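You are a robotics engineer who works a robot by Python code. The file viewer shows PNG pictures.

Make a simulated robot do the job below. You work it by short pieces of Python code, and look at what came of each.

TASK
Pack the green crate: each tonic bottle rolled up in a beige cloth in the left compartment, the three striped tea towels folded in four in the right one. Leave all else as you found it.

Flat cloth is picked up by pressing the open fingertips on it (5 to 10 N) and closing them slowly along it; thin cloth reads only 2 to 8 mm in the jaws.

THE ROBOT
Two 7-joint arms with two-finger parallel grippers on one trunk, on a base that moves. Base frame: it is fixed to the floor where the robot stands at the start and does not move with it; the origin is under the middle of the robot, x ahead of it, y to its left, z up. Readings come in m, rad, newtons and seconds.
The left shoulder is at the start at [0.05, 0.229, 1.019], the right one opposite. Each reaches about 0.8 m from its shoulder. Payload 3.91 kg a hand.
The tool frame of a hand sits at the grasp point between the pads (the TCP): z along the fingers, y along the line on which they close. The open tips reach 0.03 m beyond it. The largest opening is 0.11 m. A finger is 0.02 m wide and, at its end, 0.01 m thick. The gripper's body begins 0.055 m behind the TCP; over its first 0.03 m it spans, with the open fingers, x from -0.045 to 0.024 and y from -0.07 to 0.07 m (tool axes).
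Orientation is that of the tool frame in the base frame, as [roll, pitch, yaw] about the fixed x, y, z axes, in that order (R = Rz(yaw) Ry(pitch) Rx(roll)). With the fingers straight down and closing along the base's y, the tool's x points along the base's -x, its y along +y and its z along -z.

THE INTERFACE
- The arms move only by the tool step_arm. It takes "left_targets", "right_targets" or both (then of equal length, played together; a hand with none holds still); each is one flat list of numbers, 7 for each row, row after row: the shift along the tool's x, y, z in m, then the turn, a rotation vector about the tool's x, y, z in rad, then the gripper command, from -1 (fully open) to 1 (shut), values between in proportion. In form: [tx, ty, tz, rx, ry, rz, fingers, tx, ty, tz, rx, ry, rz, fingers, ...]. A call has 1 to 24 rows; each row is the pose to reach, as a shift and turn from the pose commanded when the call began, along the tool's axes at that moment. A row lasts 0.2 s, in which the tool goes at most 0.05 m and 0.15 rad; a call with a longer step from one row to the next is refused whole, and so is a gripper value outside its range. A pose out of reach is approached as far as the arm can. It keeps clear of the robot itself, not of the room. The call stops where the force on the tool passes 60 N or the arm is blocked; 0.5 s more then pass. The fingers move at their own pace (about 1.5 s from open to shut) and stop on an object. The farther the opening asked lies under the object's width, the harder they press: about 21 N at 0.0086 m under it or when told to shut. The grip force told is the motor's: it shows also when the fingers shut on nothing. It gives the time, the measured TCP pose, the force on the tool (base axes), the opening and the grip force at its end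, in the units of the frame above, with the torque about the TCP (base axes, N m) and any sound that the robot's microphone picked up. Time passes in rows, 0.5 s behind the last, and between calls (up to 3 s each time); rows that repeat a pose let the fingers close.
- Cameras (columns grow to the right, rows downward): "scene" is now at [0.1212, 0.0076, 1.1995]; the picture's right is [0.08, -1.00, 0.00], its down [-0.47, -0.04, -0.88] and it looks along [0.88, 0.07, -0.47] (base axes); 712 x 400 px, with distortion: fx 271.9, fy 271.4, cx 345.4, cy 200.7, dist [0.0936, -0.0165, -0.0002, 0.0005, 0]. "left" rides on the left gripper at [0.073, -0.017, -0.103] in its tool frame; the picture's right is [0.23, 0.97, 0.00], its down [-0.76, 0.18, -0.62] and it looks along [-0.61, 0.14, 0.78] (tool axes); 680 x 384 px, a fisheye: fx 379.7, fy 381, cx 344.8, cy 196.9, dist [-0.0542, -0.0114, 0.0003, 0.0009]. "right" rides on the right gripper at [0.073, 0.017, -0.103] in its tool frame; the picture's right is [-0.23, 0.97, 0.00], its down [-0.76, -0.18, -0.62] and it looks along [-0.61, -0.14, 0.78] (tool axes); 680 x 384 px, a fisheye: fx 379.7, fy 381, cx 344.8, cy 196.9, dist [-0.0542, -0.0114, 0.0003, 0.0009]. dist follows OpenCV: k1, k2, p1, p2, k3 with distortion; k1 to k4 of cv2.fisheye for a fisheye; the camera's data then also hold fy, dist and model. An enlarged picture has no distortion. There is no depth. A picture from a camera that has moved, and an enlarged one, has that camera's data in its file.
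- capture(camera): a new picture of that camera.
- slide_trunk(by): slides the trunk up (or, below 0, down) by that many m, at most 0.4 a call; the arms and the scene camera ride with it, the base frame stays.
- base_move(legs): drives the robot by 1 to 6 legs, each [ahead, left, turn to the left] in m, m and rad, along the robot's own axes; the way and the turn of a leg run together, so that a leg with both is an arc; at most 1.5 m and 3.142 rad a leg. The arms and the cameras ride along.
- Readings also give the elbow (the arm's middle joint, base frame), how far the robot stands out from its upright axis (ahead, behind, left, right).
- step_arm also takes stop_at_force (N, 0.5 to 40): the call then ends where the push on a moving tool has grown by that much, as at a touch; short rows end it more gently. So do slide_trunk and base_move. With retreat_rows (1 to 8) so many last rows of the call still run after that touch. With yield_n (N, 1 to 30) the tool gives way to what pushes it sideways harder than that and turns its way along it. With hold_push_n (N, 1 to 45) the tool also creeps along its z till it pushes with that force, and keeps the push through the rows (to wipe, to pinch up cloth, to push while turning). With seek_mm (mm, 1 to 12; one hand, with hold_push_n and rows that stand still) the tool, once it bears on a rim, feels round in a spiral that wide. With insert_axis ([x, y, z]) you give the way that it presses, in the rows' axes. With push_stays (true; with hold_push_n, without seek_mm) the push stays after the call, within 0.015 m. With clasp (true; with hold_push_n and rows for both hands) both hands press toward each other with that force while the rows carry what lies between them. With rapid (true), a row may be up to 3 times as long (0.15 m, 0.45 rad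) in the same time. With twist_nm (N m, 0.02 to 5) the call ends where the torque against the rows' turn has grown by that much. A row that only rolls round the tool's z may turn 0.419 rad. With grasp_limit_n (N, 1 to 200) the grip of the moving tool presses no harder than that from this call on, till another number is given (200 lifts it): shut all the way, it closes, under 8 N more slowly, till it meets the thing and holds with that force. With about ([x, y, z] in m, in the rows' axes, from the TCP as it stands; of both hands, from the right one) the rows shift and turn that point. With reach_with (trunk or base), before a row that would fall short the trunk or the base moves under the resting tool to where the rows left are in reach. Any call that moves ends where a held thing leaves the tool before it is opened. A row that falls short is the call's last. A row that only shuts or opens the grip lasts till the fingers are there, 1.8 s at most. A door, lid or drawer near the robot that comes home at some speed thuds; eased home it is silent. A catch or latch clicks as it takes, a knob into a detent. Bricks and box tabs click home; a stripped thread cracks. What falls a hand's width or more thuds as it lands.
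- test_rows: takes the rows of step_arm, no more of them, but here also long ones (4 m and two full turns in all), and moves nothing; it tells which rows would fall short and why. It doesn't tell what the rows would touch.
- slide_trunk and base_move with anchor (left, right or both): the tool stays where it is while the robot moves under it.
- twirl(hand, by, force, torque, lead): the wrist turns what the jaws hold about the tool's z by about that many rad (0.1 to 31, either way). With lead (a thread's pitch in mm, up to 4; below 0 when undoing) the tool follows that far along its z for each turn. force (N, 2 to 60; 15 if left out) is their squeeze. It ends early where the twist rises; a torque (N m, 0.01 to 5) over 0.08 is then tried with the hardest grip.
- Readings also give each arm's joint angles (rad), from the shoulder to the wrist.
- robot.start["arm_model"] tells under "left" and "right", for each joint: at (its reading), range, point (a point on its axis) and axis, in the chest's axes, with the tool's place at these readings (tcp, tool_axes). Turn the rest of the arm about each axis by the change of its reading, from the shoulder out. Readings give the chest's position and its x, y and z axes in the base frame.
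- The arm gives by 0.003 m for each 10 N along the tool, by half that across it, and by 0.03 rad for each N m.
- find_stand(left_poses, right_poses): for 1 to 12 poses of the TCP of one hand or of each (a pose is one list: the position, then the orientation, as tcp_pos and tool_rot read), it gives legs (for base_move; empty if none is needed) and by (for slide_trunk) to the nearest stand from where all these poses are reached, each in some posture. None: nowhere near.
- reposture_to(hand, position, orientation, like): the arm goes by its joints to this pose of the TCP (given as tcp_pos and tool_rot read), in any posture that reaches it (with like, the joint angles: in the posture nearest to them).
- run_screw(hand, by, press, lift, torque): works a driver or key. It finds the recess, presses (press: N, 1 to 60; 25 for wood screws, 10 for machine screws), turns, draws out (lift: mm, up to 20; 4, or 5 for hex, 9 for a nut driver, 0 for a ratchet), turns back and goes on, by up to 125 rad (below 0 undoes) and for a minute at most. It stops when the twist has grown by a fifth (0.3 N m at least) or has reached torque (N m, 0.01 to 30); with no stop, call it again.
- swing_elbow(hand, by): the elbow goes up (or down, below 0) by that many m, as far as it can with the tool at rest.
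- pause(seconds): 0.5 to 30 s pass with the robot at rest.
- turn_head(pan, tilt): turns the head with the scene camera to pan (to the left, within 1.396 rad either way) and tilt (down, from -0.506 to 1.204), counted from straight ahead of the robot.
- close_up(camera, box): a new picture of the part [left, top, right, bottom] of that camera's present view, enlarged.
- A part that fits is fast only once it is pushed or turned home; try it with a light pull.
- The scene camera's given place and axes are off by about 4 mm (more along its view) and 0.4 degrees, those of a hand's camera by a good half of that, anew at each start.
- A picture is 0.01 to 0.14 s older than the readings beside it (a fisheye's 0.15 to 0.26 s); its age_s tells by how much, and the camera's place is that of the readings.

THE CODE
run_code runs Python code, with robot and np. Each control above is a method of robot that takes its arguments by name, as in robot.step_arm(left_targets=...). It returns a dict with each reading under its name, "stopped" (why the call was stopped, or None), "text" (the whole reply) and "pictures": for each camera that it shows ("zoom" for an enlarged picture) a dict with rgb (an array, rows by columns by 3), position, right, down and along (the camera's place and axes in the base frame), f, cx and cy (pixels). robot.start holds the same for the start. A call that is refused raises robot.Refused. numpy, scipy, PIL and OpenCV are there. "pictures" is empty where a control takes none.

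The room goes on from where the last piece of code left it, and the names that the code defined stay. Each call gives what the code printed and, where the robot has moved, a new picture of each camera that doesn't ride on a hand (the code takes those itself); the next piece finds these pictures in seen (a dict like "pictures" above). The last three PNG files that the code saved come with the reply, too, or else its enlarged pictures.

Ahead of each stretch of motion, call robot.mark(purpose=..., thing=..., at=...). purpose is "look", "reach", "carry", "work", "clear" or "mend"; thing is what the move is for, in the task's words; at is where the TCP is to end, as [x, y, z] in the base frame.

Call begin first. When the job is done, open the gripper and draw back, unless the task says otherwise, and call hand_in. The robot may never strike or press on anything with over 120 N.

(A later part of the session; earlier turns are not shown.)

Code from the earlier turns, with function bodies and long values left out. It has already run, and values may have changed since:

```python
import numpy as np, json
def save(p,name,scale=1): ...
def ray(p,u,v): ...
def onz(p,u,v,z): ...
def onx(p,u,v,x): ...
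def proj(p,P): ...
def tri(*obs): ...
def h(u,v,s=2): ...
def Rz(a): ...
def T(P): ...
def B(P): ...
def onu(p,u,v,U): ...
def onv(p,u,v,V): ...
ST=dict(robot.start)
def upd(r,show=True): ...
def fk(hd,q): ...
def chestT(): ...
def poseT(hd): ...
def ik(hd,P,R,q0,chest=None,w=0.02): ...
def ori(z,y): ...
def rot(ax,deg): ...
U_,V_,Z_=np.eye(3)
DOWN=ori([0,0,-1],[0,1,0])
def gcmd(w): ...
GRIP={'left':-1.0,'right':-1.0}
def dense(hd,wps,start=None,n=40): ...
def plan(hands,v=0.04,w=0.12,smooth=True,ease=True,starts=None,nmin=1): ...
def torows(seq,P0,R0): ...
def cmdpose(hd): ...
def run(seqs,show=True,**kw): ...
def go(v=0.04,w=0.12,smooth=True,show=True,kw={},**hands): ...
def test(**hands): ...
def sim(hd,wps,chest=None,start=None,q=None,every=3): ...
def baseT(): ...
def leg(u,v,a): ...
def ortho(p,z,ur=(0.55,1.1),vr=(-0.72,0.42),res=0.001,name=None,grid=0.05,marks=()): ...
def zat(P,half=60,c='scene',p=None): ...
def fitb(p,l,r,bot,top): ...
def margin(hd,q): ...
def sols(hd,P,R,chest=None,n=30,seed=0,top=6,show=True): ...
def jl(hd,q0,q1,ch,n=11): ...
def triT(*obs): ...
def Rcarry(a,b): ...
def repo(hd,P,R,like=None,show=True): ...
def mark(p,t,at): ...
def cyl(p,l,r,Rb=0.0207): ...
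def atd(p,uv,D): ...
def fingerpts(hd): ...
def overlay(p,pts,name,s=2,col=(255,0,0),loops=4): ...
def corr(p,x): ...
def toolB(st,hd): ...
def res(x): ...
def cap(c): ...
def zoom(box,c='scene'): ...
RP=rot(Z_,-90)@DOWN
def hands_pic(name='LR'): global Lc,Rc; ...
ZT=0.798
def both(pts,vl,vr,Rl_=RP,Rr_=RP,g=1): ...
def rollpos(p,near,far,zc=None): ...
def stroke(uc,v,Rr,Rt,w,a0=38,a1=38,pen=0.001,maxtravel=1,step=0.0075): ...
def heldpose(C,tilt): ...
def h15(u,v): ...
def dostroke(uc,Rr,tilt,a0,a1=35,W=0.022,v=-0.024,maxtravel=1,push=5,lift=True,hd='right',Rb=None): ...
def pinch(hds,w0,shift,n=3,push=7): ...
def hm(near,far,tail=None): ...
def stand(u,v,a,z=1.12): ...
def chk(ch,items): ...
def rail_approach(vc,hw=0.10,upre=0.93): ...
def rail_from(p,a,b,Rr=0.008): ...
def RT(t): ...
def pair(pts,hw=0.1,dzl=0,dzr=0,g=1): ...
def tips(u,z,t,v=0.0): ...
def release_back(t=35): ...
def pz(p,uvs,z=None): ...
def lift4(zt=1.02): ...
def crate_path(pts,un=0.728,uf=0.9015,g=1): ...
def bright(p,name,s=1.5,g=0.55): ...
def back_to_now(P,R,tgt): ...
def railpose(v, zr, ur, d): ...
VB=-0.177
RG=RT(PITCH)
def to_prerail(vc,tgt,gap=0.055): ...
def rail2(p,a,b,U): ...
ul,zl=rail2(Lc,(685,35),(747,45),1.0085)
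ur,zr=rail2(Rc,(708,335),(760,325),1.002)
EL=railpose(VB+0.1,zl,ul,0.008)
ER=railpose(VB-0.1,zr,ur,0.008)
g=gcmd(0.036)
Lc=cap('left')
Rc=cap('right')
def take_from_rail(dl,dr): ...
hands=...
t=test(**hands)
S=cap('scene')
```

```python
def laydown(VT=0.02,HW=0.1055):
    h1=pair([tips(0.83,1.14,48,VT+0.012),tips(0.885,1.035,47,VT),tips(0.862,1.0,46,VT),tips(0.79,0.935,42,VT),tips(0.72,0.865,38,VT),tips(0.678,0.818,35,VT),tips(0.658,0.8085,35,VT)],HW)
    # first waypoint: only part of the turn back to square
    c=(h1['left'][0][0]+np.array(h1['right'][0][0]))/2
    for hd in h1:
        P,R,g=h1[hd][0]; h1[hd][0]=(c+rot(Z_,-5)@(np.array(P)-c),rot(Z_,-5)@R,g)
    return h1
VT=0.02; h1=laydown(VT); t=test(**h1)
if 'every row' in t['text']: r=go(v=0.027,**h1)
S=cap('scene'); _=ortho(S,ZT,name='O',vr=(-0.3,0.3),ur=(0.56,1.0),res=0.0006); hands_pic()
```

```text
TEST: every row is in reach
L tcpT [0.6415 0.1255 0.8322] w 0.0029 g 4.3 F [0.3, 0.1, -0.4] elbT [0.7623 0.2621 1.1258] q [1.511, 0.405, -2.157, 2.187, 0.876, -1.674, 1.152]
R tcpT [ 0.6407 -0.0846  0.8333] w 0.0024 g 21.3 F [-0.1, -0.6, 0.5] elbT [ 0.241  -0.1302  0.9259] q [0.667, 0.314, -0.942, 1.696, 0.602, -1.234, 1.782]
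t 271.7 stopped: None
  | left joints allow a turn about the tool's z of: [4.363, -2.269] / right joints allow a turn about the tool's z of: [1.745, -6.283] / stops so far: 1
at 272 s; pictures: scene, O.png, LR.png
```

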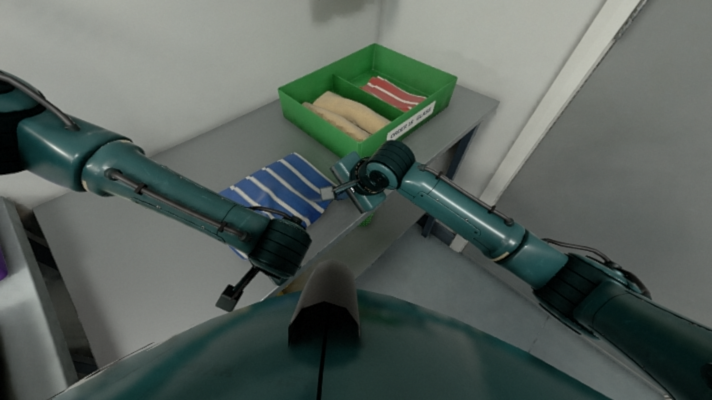

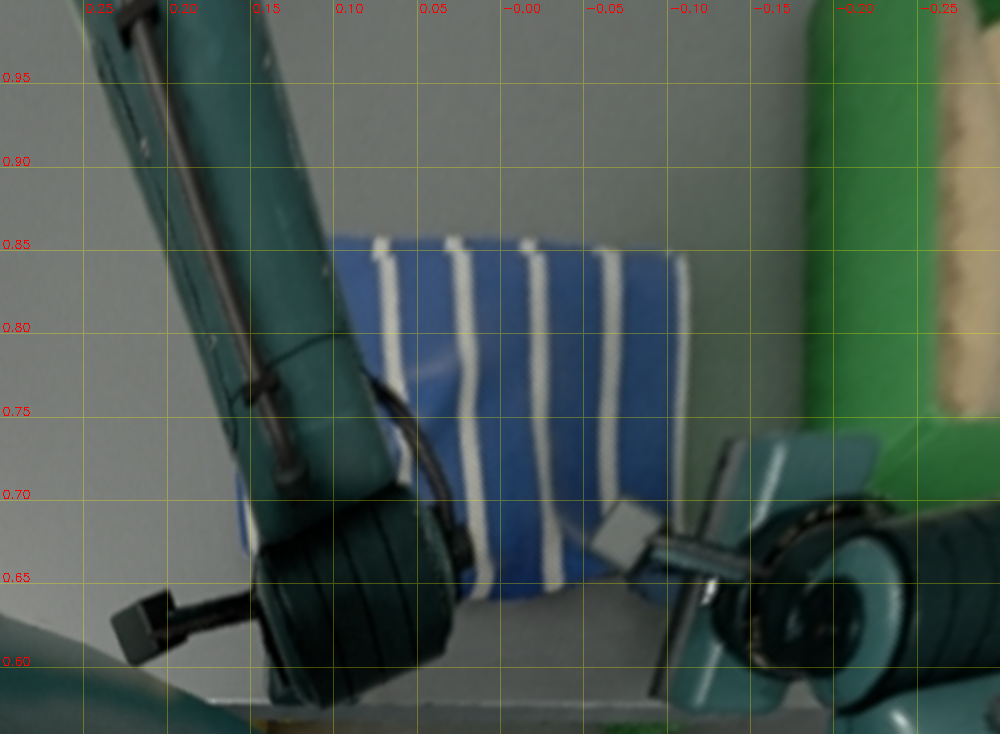

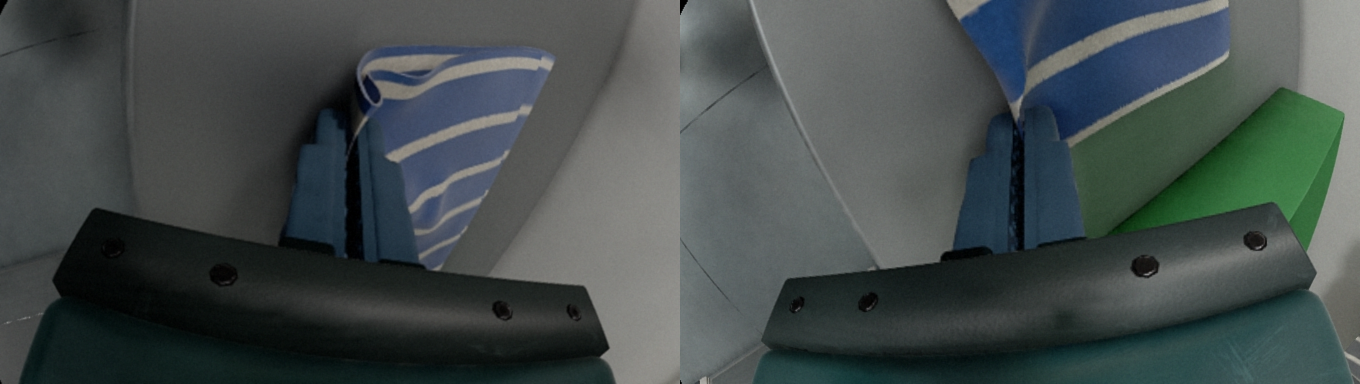

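```python
def to_middle(VT,uF=0.832,uN=0.661):
    sq=release_back(); st={hd:sq[hd][-1][:2] for hd in sq}; GRIP['left']=GRIP['right']=gcmd(0.034); g=gcmd(0.04)
    nx=dict(left=[([0.65,VT+0.125,0.915],rot(Z_,15)@RT(22),g),([0.77,VT+0.10,0.925],rot(Z_,60)@RP,g),([uF-0.002,VT+0.02,0.885],rot(Z_,87)@RP,g),([uF,VT,0.85],DOWN,g)],
            right=[([0.61,VT-0.11,0.915],rot(Z_,15)@RT(22),g),([0.63,VT-0.09,0.925],rot(Z_,60)@RP,g),([uN-0.006,VT-0.02,0.885],rot(Z_,87)@RP,g),([uN,VT,0.85],DOWN,g)])
    s2=plan(nx,starts=st); full={hd:sq[hd]+s2[hd] for hd in sq}
    t=test(**{hd:[full[hd][i] for i in range(1,len(full[hd]),2)] for hd in full})
    return sq,s2,t
sq,s2,t=to_middle(0.022)
if 'every row' in t['text']:
    mark('clear','blue striped tea towel',sq['right'][-1][0]); r=run(sq,show=False)
    mark('reach','blue striped tea towel, middle line',[0.661,0.022,0.83]); r=run(s2)
Lc=cap('left');Rc=cap('right'); save(Lc,'Lc',1.5); save(Rc,'Rc',1.5)
```

```text
TEST: every row is in reach
L tcpT [0.8322 0.0216 0.85  ] w 0.0394 g 0.0 F [0.2, 0.4, -0.1] elbT [0.7783 0.3045 1.1239] q [1.482, 0.559, -1.799, 1.222, 1.599, -1.288, 1.443]
R tcpT [0.6614 0.022  0.8493] w 0.0405 g 0.0 F [-0.6, 0.0, 0.4] elbT [ 0.3897 -0.1036  1.028 ] q [1.14, -0.073, -1.374, 1.255, 1.091, -1.644, 0.489]
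t 277.9 stopped: None
  | left joints allow a turn about the tool's z of: [4.363, -1.571] / right joints allow a turn about the tool's z of: [2.967, -3.491] / stops so far: 1
at 278 s; pictures: scene, Lc.png, Rc.png
```

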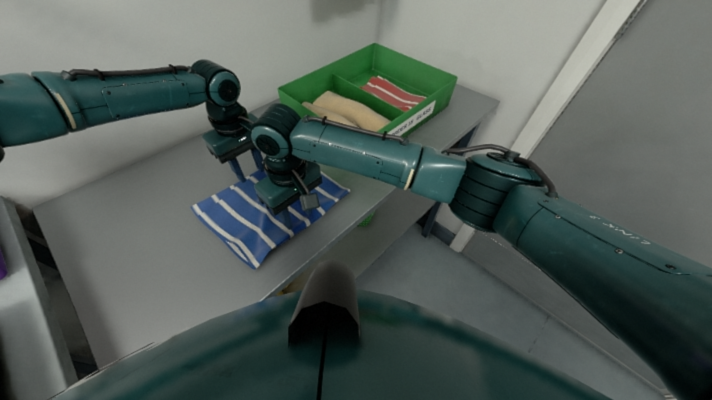

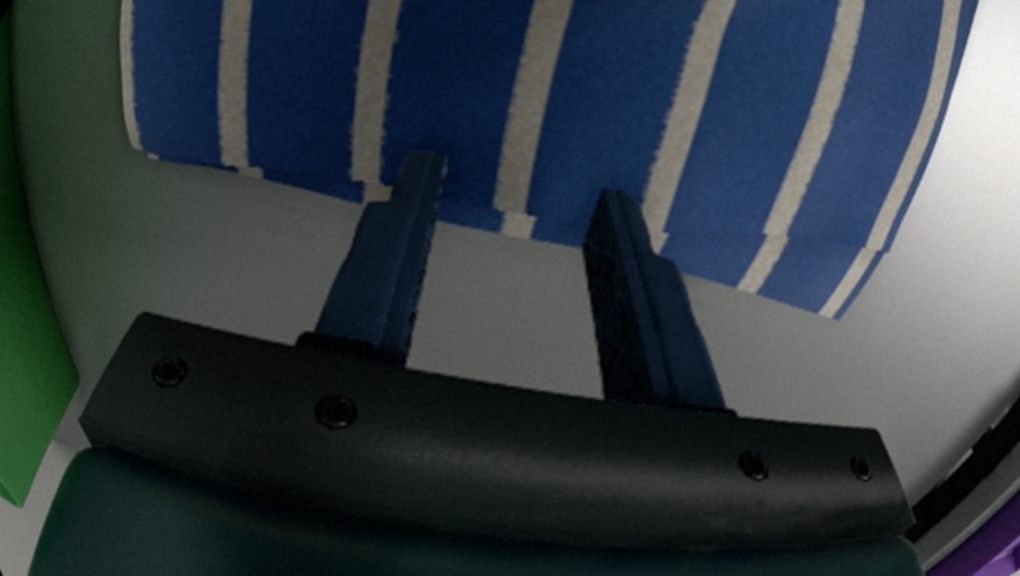

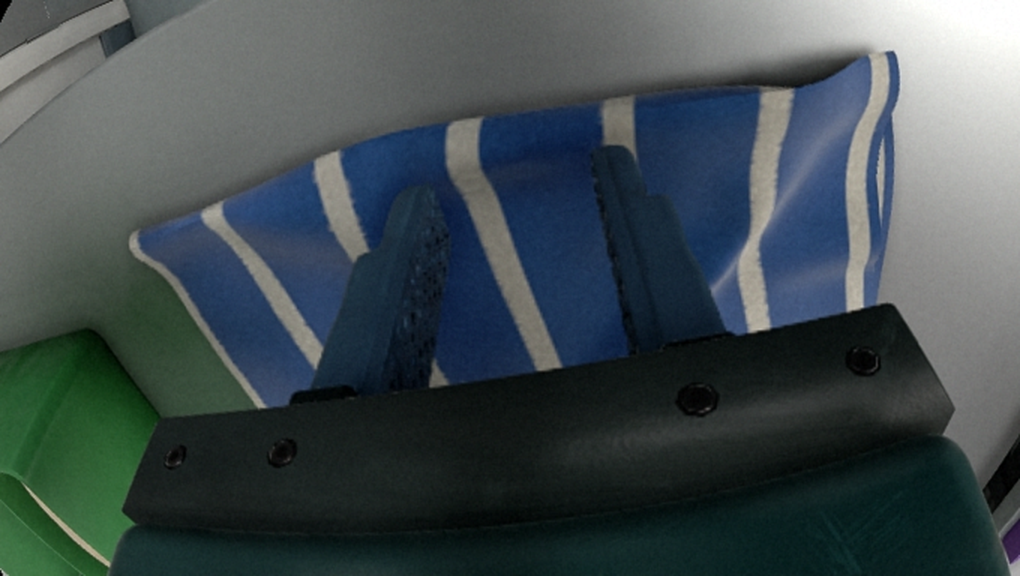

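```python
import inspect
hands_pic()
print(pz(Lc,[(x/1.5,y/1.5) for x,y in [(133,150),(889,252),(149,158),(838,319),(512,210)]]))
print(pz(Rc,[(x/1.5,y/1.5) for x,y in [(130,238),(895,52),(463,120)]]))
save(Lc,'L',1.5); save(Rc,'R',1.5)
p=cap('scene'); ortho(p,ZT+0.003,(0.55,1.0),(-0.3,0.3),0.0008,'o')
```

```text
[[ 0.8454 -0.112   0.8   ]
 [ 0.8256  0.1675  0.8   ]
 [ 0.8479 -0.1045  0.8   ]
 [ 0.8613  0.162   0.8   ]
 [ 0.8462  0.0231  0.8   ]]
[[ 0.6478 -0.1287  0.8   ]
 [ 0.6386  0.1505  0.8   ]
 [ 0.6432  0.0104  0.8   ]]
at 278 s; pictures: L.png, R.png, o.png
```

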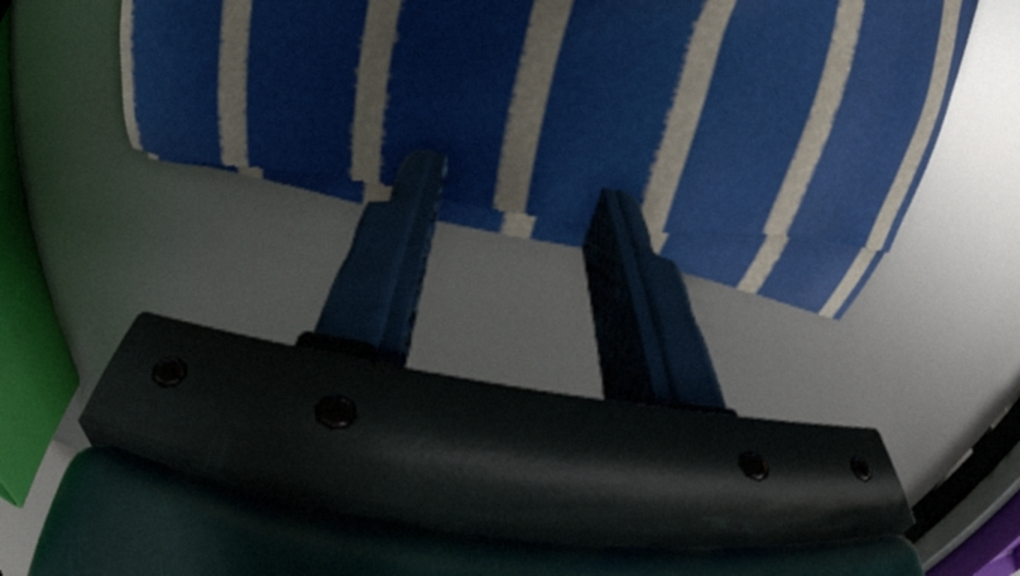

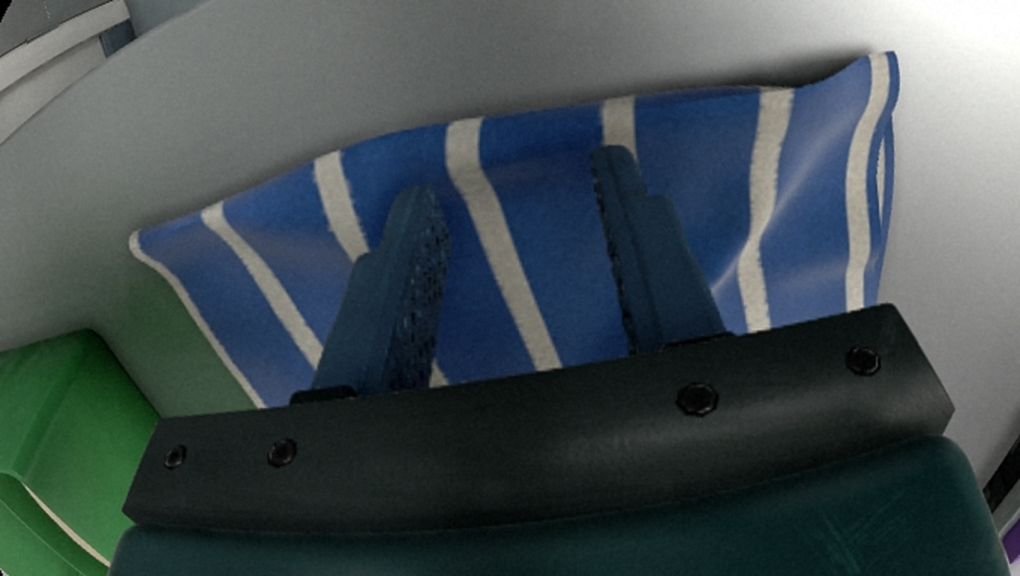

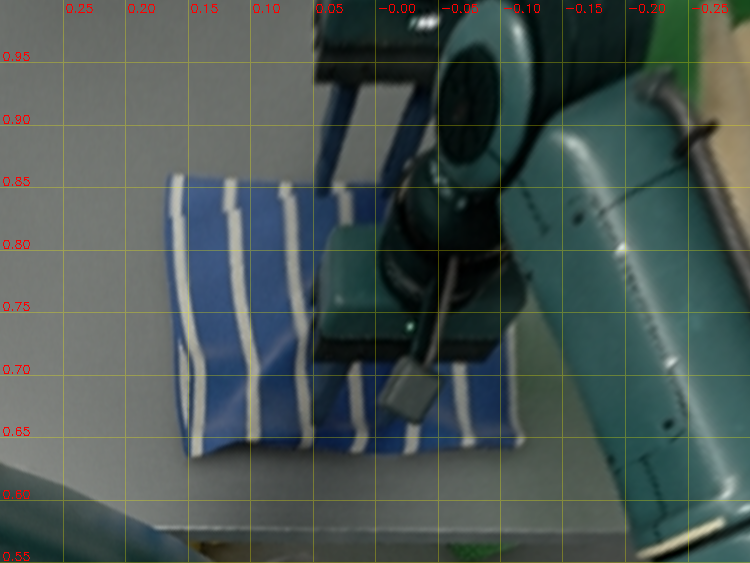

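```python
PF=np.array([0.838,0.026,0.835]); PN=np.array([0.664,0.0135,0.835])
mark('reach','blue striped tea towel',PF)
g=gcmd(0.04)
sq={}
for hd,Pt in(('left',PF),('right',PN)):
    P,R=poseT(hd); sq[hd]=[((P+Pt)/2,DOWN,g)]+[(Pt,DOWN,g)]*4
r=run(sq,hold_push_n=8)
```

```text
L tcpT [0.8375 0.0255 0.8305] w 0.0394 g 0.0 F [0.4, -0.5, 9.6] elbT [0.7774 0.3055 1.1132] q [1.44, 0.559, -1.798, 1.197, 1.573, -1.246, 1.426]
R tcpT [0.6639 0.0143 0.8303] w 0.0403 g 0.1 F [-2.3, 0.3, 9.7] elbT [ 0.388  -0.1003  1.0209] q [1.117, -0.077, -1.389, 1.203, 1.066, -1.602, 0.452]
t 279.0 stopped: None
  | left joints allow a turn about the tool's z of: [4.363, -1.571] / right joints allow a turn about the tool's z of: [2.967, -3.491] / stops so far: 1
at 279 s; pictures: scene
```

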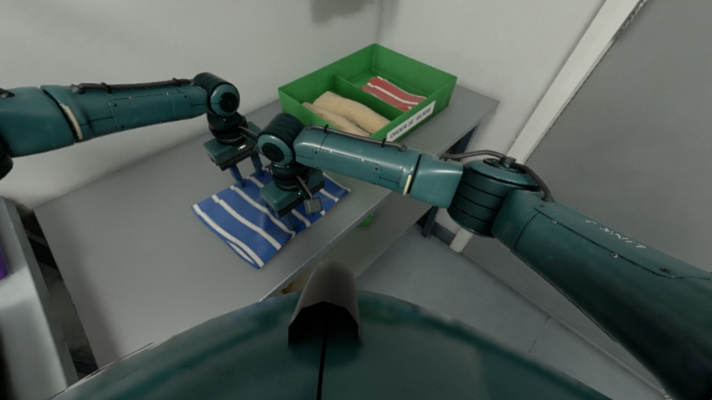

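```python
r=pinch(['left','right'],0.04,dict(left=0*U_,right=0*U_),n=5,push=8)
hands_pic(); save(Lc,'L',1.5); save(Rc,'R',1.5)
```

```text
L tcpT [0.8374 0.0257 0.8305] w 0.0044 g 4.8 F [-1.2, 0.8, 7.9] elbT [0.7766 0.3056 1.1118] q [1.438, 0.559, -1.794, 1.196, 1.567, -1.255, 1.433]
R tcpT [0.6642 0.014  0.8303] w 0.0062 g 7.3 F [1.5, 0.0, 7.7] elbT [ 0.3856 -0.1018  1.02  ] q [1.114, -0.068, -1.384, 1.216, 1.063, -1.593, 0.456]
t 286.6 stopped: None
  | left joints allow a turn about the tool's z of: [4.363, -1.571] / right joints allow a turn about the tool's z of: [2.967, -3.491] / stops so far: 1
at 287 s; pictures: scene, LR.png, L.png, R.png
```

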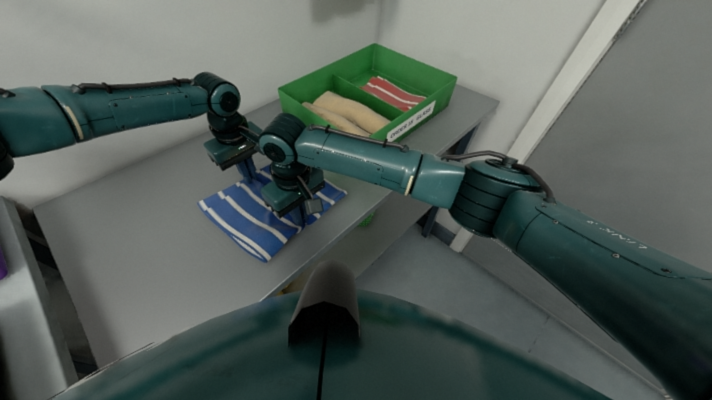

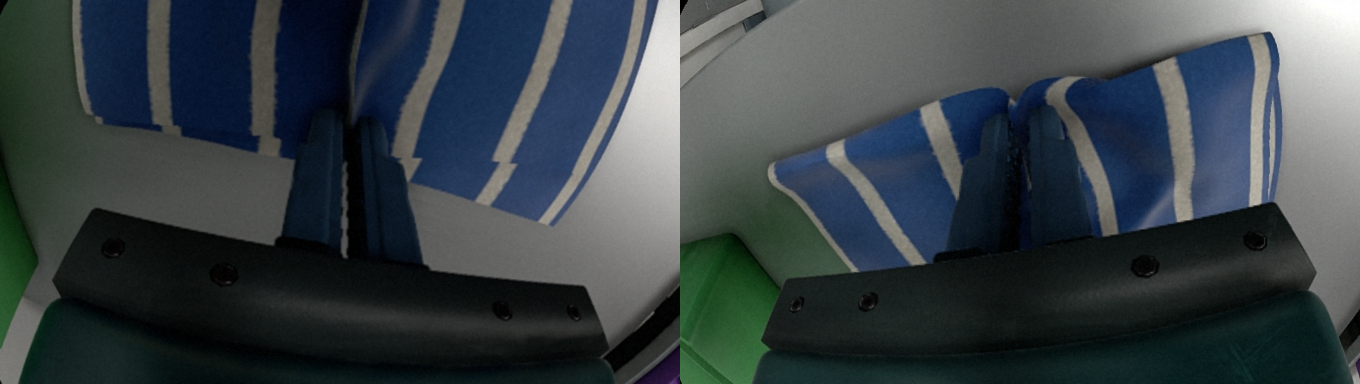

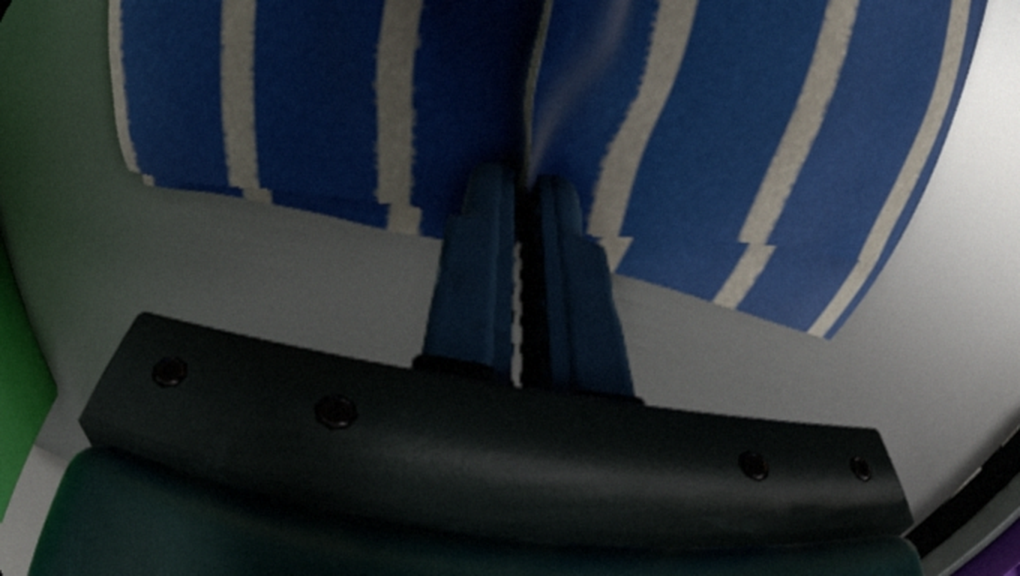

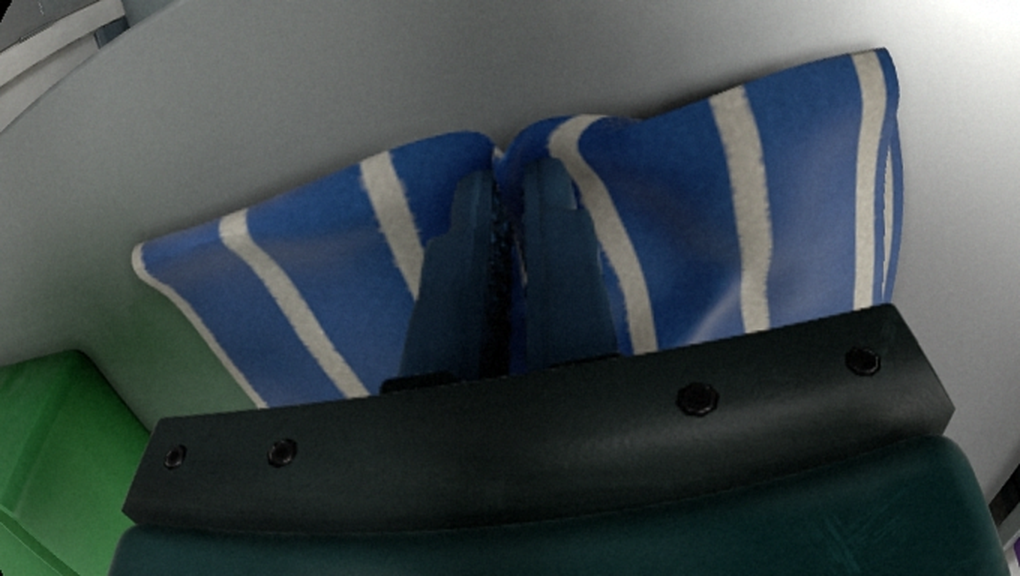

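```python
def lift4b(zt=1.06,vt=0.02):
    sq={}
    PL_,_=poseT('left');PR_,_=poseT('right'); L0=np.linalg.norm((PL_-PR_)[:2]); uc=(PL_[0]+PR_[0])/2
    for hd,s in(('left',1),('right',-1)):
        P,R=poseT(hd); dz=[0.002,0.004,0.008,0.018,0.035,0.055,0.078,0.1,0.122,0.145,0.168,0.19,zt-P[2]-0.018,zt-P[2]-0.005,zt-P[2]]
        E=np.array([uc+s*(L0/2+0.0015),vt])
        sq[hd]=[(np.r_[P[:2]+(E-P[:2])*min(1,d/0.12),P[2]+d],DOWN,1) for d in dz]
    return run(sq)
mark('work','blue striped tea towel',[0.84,0.02,1.06])
r=lift4b(1.06,0.02)
hands_pic(); 
z=zat([0.75,0.02,0.97],110); save(z,'z',1)
```

```text
L tcpT [0.8397 0.0201 1.0562] w 0.0037 g 3.0 F [-1.0, 0.3, -0.1] elbT [0.7751 0.3109 1.215 ] q [1.801, 0.571, -1.669, 1.215, 1.74, -1.669, 1.415]
R tcpT [0.6646 0.0179 1.0555] w 0.0024 g 21.3 F [0.3, -0.1, -0.1] elbT [ 0.4064 -0.122   1.1871] q [1.663, -0.072, -1.388, 1.253, 1.614, -1.773, 0.56]
t 290.0 stopped: None
  | left joints allow a turn about the tool's z of: [4.363, -1.571] / right joints allow a turn about the tool's z of: [2.443, -3.491] / stops so far: 1
at 291 s; pictures: scene, LR.png, z.png
```

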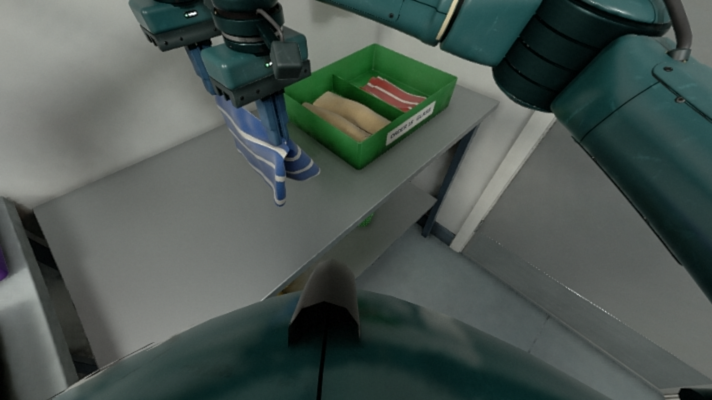

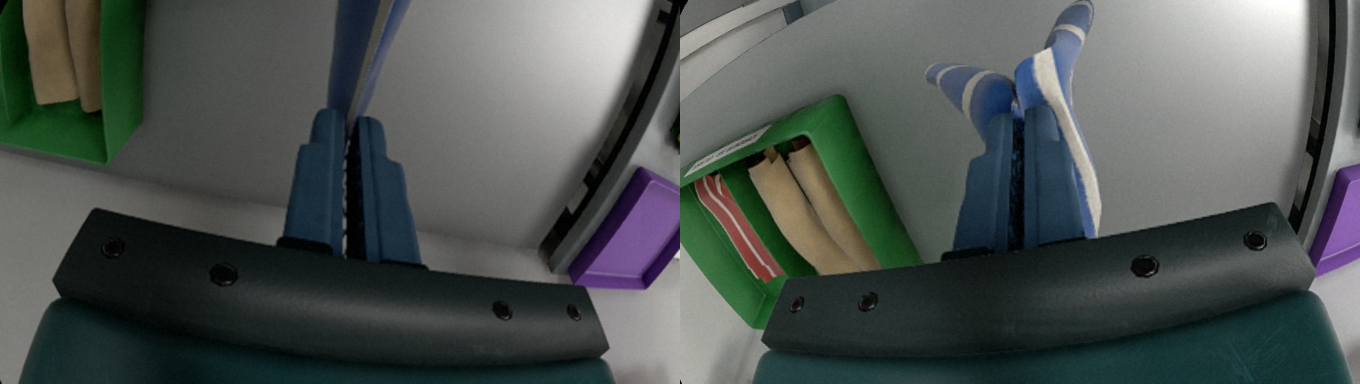

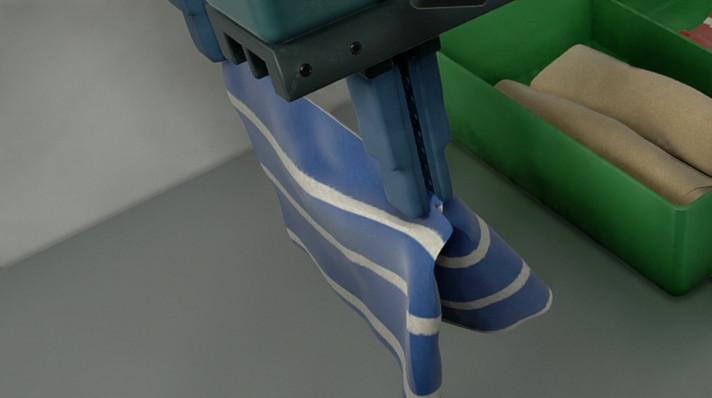

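```python
r=robot.capture(camera='scene'); print(r['text'])
p=cap('scene')
z=zat([0.68,0.02,0.96],70); save(z,'z',1.3)
hands_pic(); save(Rc,'R',1.5)
```

```text
taken
at 291 s; pictures: z.png, LR.png, R.png
```

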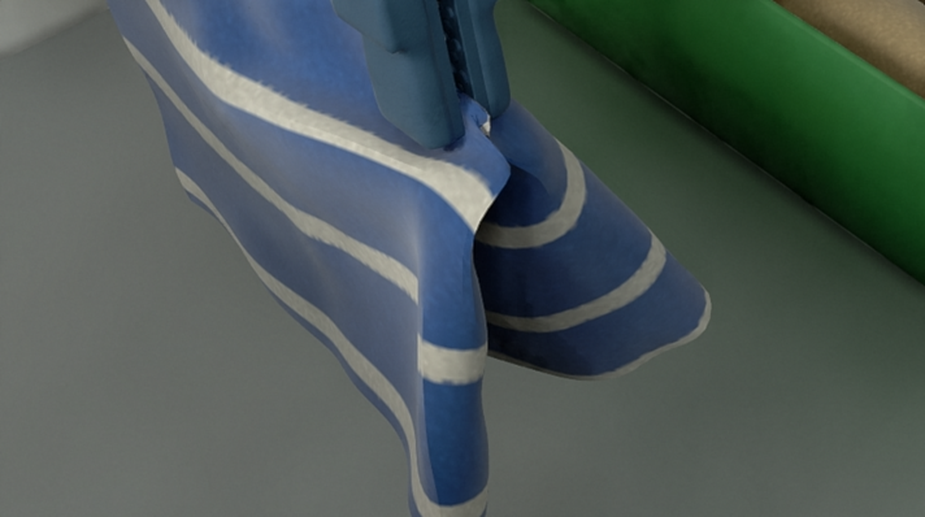

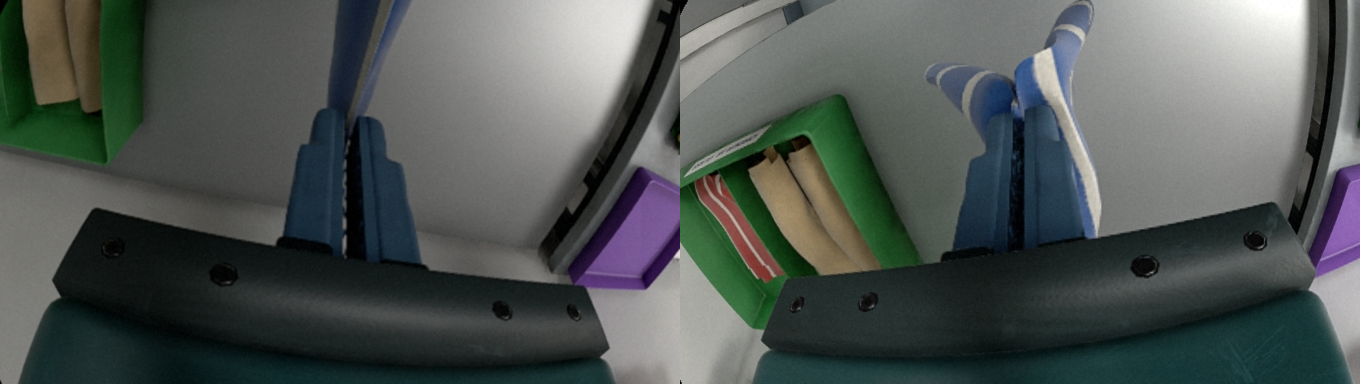

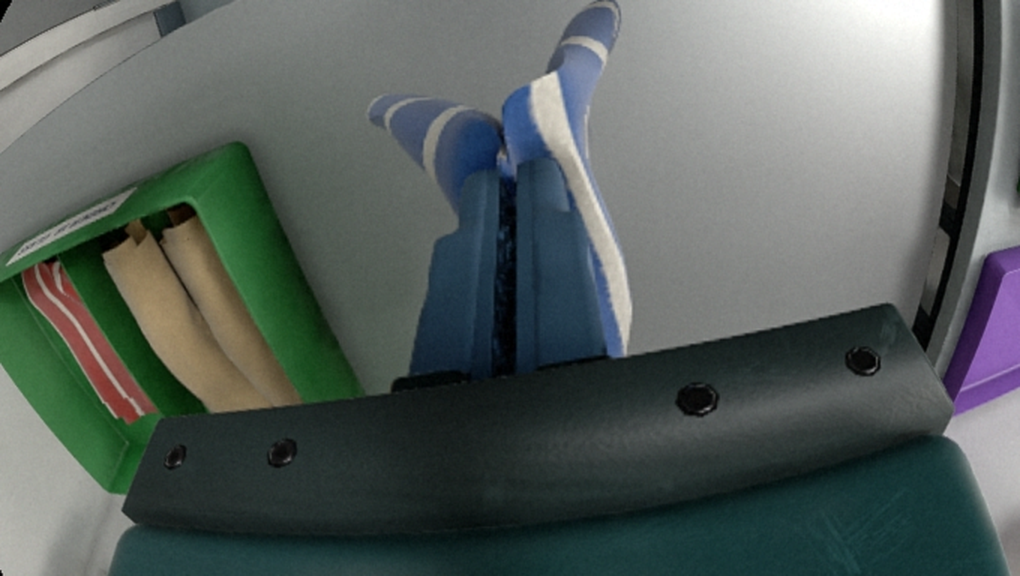

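```python
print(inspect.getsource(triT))
print(triT(Rc,(372/1.5,113/1.5),z,(708/1.3,305/1.3)))
print(triT(Rc,(610/1.5,0/1.5),p,(280,205)))
z2=zat([0.82,-0.48,0.82],60); save(z2,'z2',1.3)
print(baseT())
```

```text
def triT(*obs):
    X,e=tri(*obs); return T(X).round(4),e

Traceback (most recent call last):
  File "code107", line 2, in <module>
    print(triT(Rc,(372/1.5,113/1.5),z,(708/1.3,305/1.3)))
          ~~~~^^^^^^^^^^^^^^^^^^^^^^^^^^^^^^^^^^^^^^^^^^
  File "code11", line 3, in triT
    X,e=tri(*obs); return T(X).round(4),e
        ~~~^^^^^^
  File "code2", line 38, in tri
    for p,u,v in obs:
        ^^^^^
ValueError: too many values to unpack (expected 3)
at 291 s; pictures: none, as the robot has not moved
```

```python
print(triT((Rc,372/1.5,113/1.5),(z,708/1.3,305/1.3)))
print(triT((Rc,610/1.5,0/1.5),(p,280,205)))
z2=zat([0.82,-0.48,0.82],60); save(z2,'z2',1.3)
print(baseT())
```

```text
(array([ 0.6647, -0.0512,  0.9046]), [0.0013, 0.0013])
(array([0.6329, 0.0649, 0.9258]), [0.0005, 0.0005])
(np.float64(0.2844343207346779), np.float64(0.2610874512269833), -0.782)
at 291 s; pictures: z2.png
```

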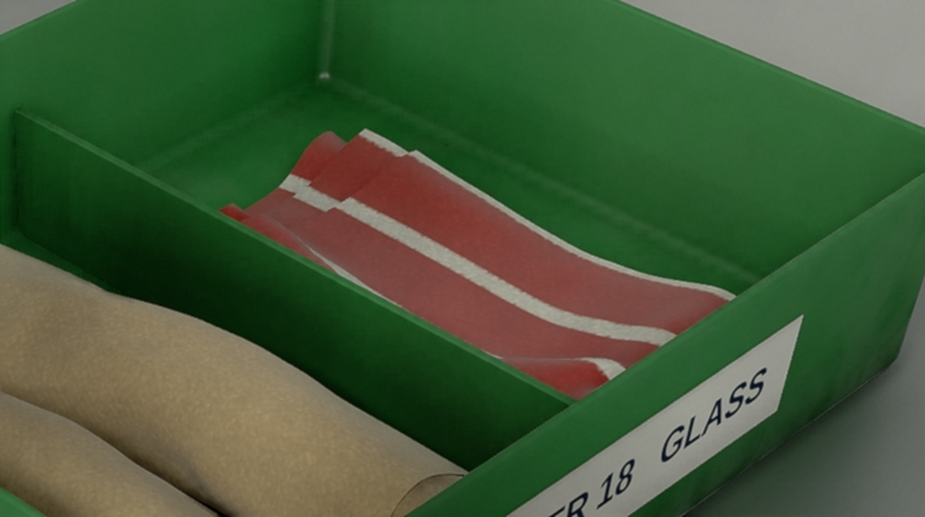

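```python
mark('carry','blue striped tea towel',[0.875,-0.40,1.056])
r=upd(robot.base_move(legs=[leg(0.32,-0.155,np.radians(-45))]))
print(baseT())
hands_pic(); z=zat([0.80,-0.45,0.90],110); save(z,'z',1.3)
```

```text
L tcpT [ 0.8716 -0.3983  1.0554] w 0.0037 g 2.6 F [-0.7, -0.2, -0.1] elbT [ 0.8091 -0.1062  1.215 ] q [1.801, 0.569, -1.669, 1.213, 1.74, -1.67, 1.415]
R tcpT [ 0.697  -0.3988  1.0551] w 0.0024 g 21.0 F [0.3, -0.3, 0.0] elbT [ 0.4378 -0.5358  1.1859] q [1.662, -0.072, -1.388, 1.253, 1.614, -1.773, 0.56]
t 293.5 stopped: None
  | stops so far: 1
(np.float64(0.31879611342968683), np.float64(-0.15322822214633386), -0.781)
at 296 s; pictures: scene, LR.png, z.png
```

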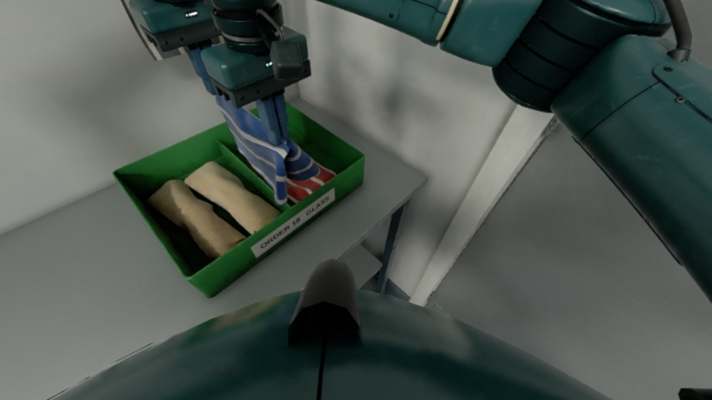

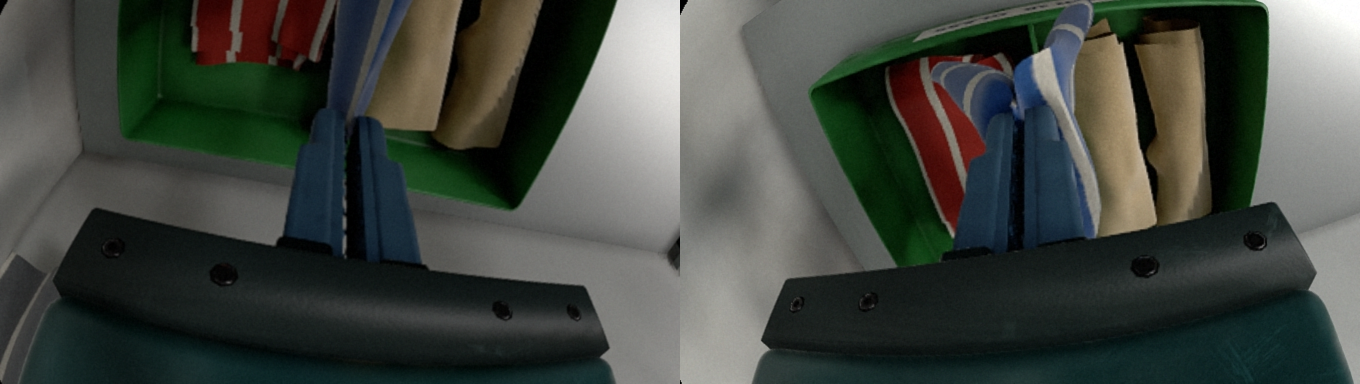

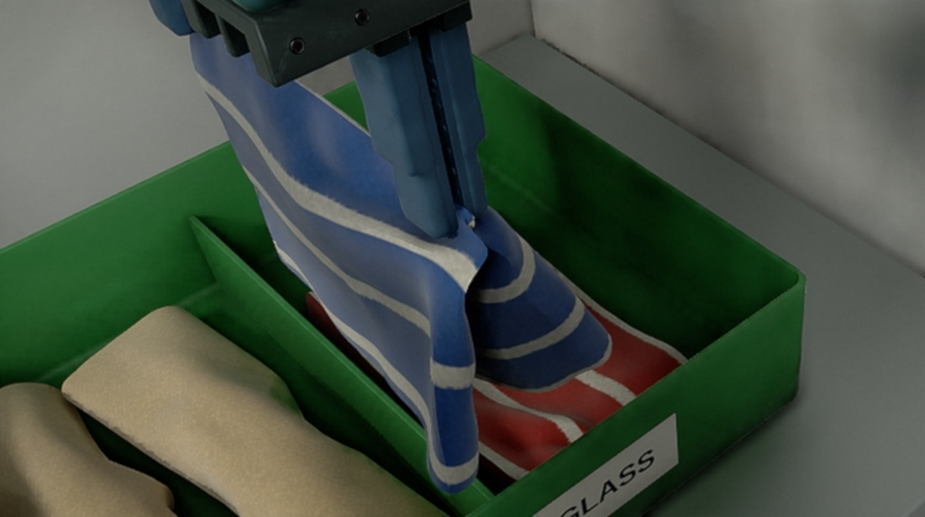

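```python
UN,UF=0.732,0.9067
h1=crate_path([(-0.46,1.012,10),(-0.497,0.99,18),(-0.535,0.975,25),(-0.562,0.966,28)],UN,UF)
# bring u over early
t=test(**h1)
mark('carry','blue striped tea towel',[UF,-0.424,0.866])
if 'every row' in t['text']:
    r=go(v=0.022,**h1)
    hands_pic(); z=zat([0.80,-0.52,0.88],100); save(z,'z',1.3)
```

```text
TEST: every row is in reach
L tcpT [ 0.9062 -0.5459  0.9928] w 0.0037 g 2.3 F [-0.8, 0.4, -0.2] elbT [ 0.7827 -0.1835  1.1539] q [1.562, 0.312, -1.522, 0.74, 1.714, -1.14, 1.169]
R tcpT [ 0.7316 -0.5462  0.9928] w 0.0024 g 21.1 F [0.2, -0.1, 0.4] elbT [ 0.4414 -0.5323  1.179 ] q [1.658, -0.087, -1.702, 1.028, 1.253, -1.655, 0.318]
t 298.6 stopped: None
  | left joints allow a turn about the tool's z of: [4.189, -1.745] / right joints allow a turn about the tool's z of: [2.793, -3.316] / stops so far: 1
at 300 s; pictures: scene, LR.png, z.png
```

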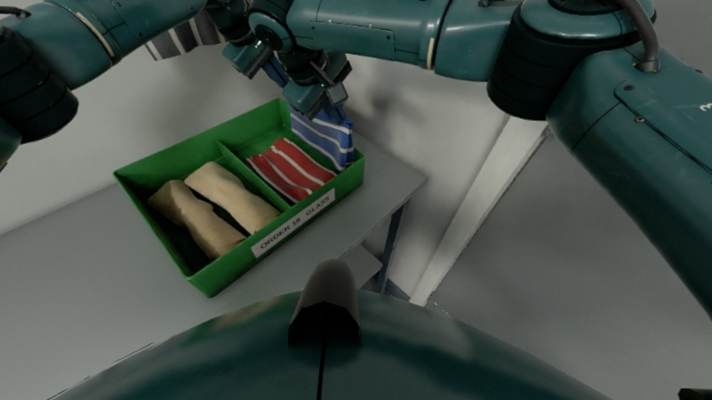

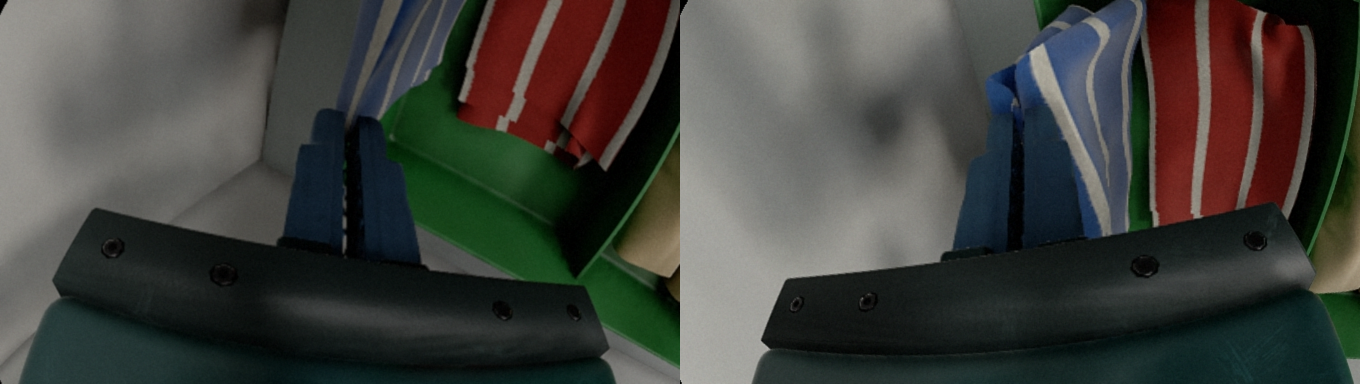

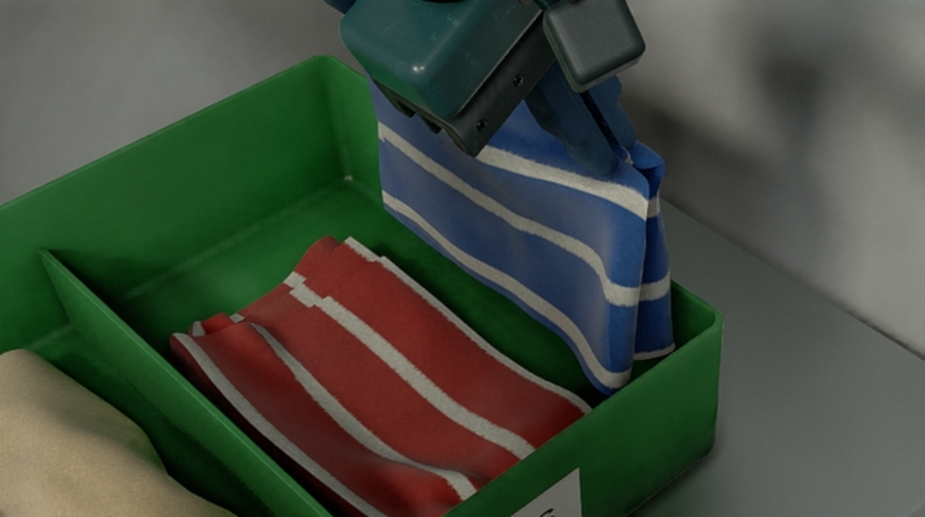

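```python
save(Lc,'L',2); save(Rc,'R',2)
print(triT((Lc,424,79),(z,384/1.3,207/1.3)))
print(triT((Rc,461,3),(z,610/1.3,393/1.3)))
print('red far right corner',triT((Lc,458,100),(z,348/1.3,237/1.3)))
print('red far spine corner',triT((Lc,607,170),(z,172/1.3,336/1.3)))
```

```text
(array([ 0.9193, -0.5627,  0.8233]), [0.0044, 0.0044])
(array([ 0.7081, -0.5358,  0.8402]), [0.0012, 0.0012])
red far right corner (array([ 0.9265, -0.5366,  0.8114]), [0.0022, 0.0022])
red far spine corner (array([ 0.9127, -0.4109,  0.8258]), [0.0005, 0.0005])
at 300 s; pictures: L.png, R.png
```

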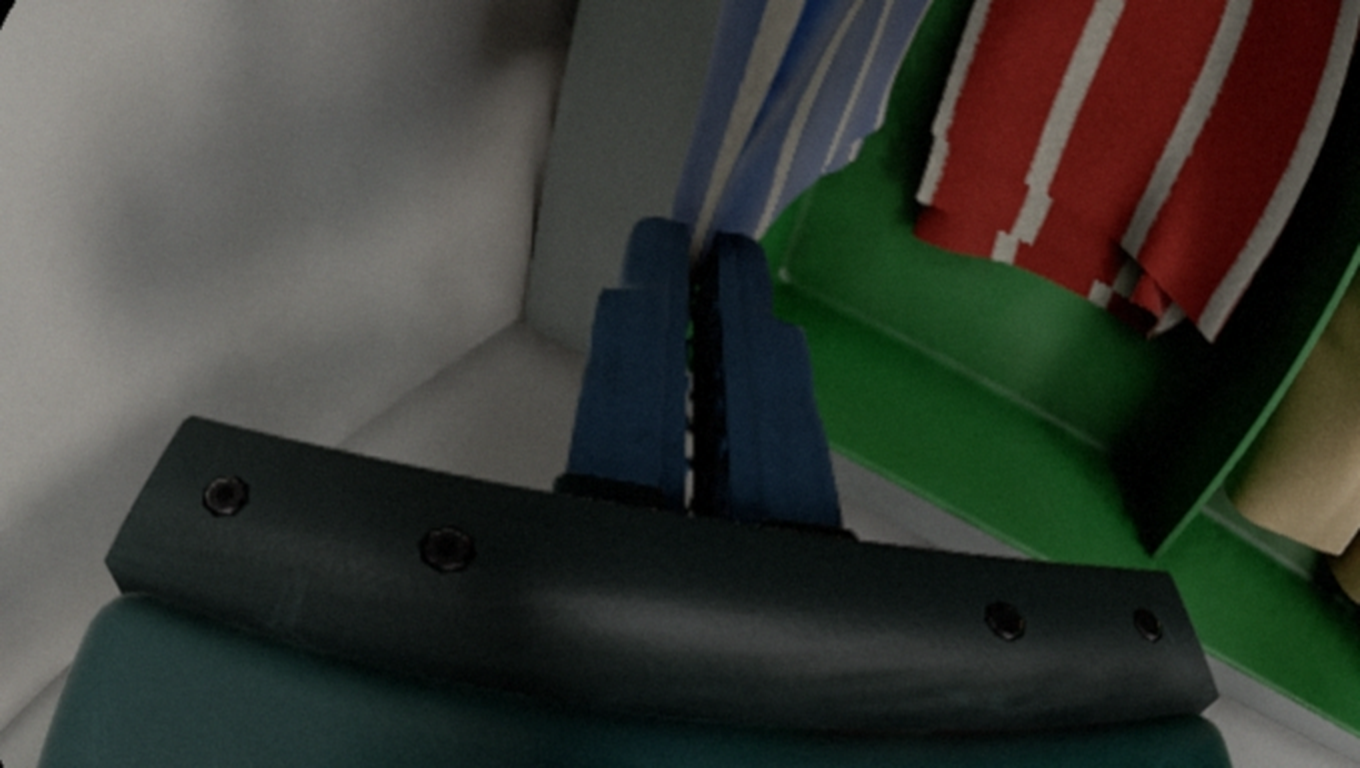

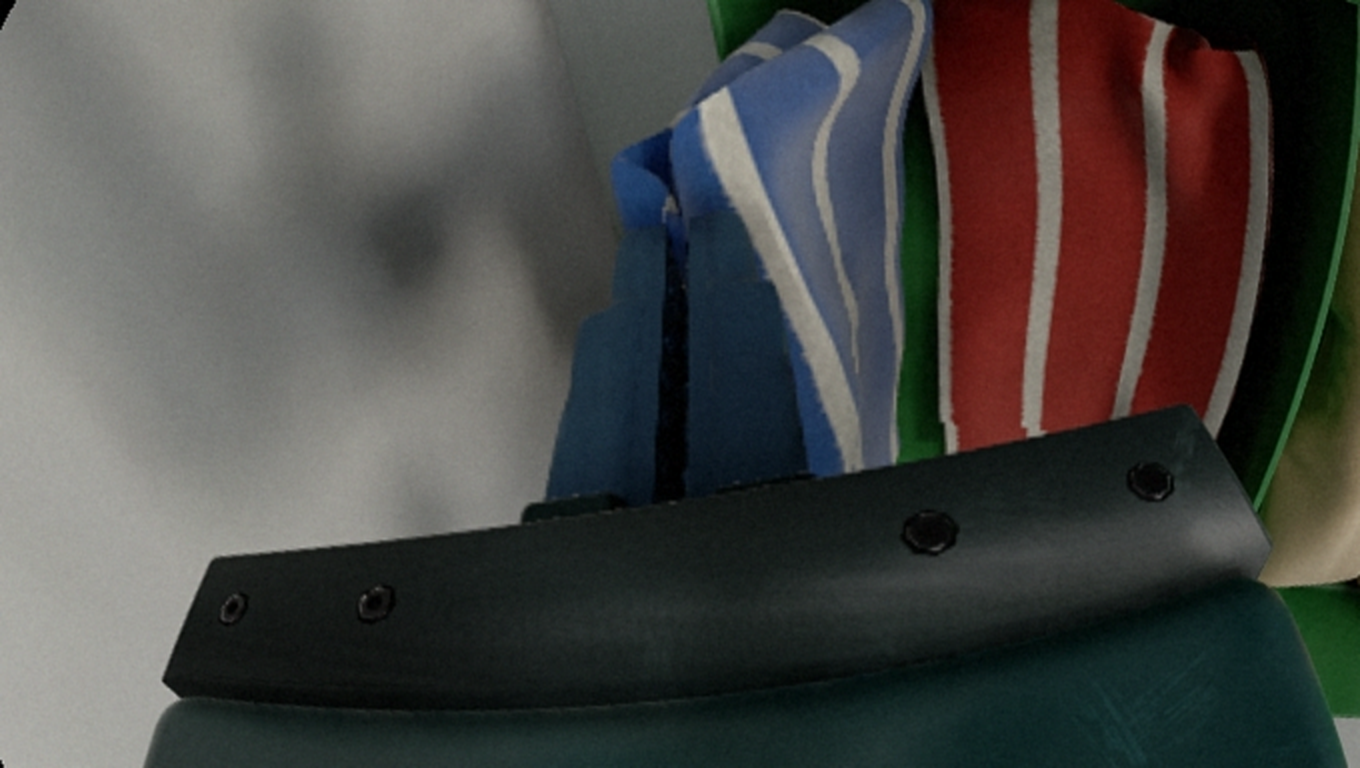

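```python
h2=crate_path([(-0.558,0.95,28),(-0.538,0.939,28),(-0.51,0.920,26),(-0.481,0.893,22),(-0.456,0.867,16),(-0.437,0.847,11),(-0.424,0.837,5)],UN,UF)
t=test(**h2)
if 'every row' in t['text']:
    r=go(v=0.018,**h2)
    hands_pic(); z=zat([0.80,-0.48,0.84],80); save(z,'z',1.3)
```

```text
TEST: every row is in reach
L tcpT [ 0.907  -0.4212  0.8674] w 0.0037 g 3.4 F [-1.0, 0.5, -0.1] elbT [ 0.8049 -0.1288  1.1199] q [1.454, 0.497, -1.702, 0.995, 1.613, -1.278, 1.281]
R tcpT [ 0.7319 -0.4213  0.8671] w 0.0024 g 21.1 F [0.4, -0.2, 0.5] elbT [ 0.4517 -0.5074  1.0961] q [1.379, -0.166, -1.635, 1.025, 1.342, -1.482, 0.428]
t 302.5 stopped: None
  | left joints allow a turn about the tool's z of: [4.189, -1.745] / right joints allow a turn about the tool's z of: [2.618, -3.316] / stops so far: 1
at 303 s; pictures: scene, LR.png, z.png
```

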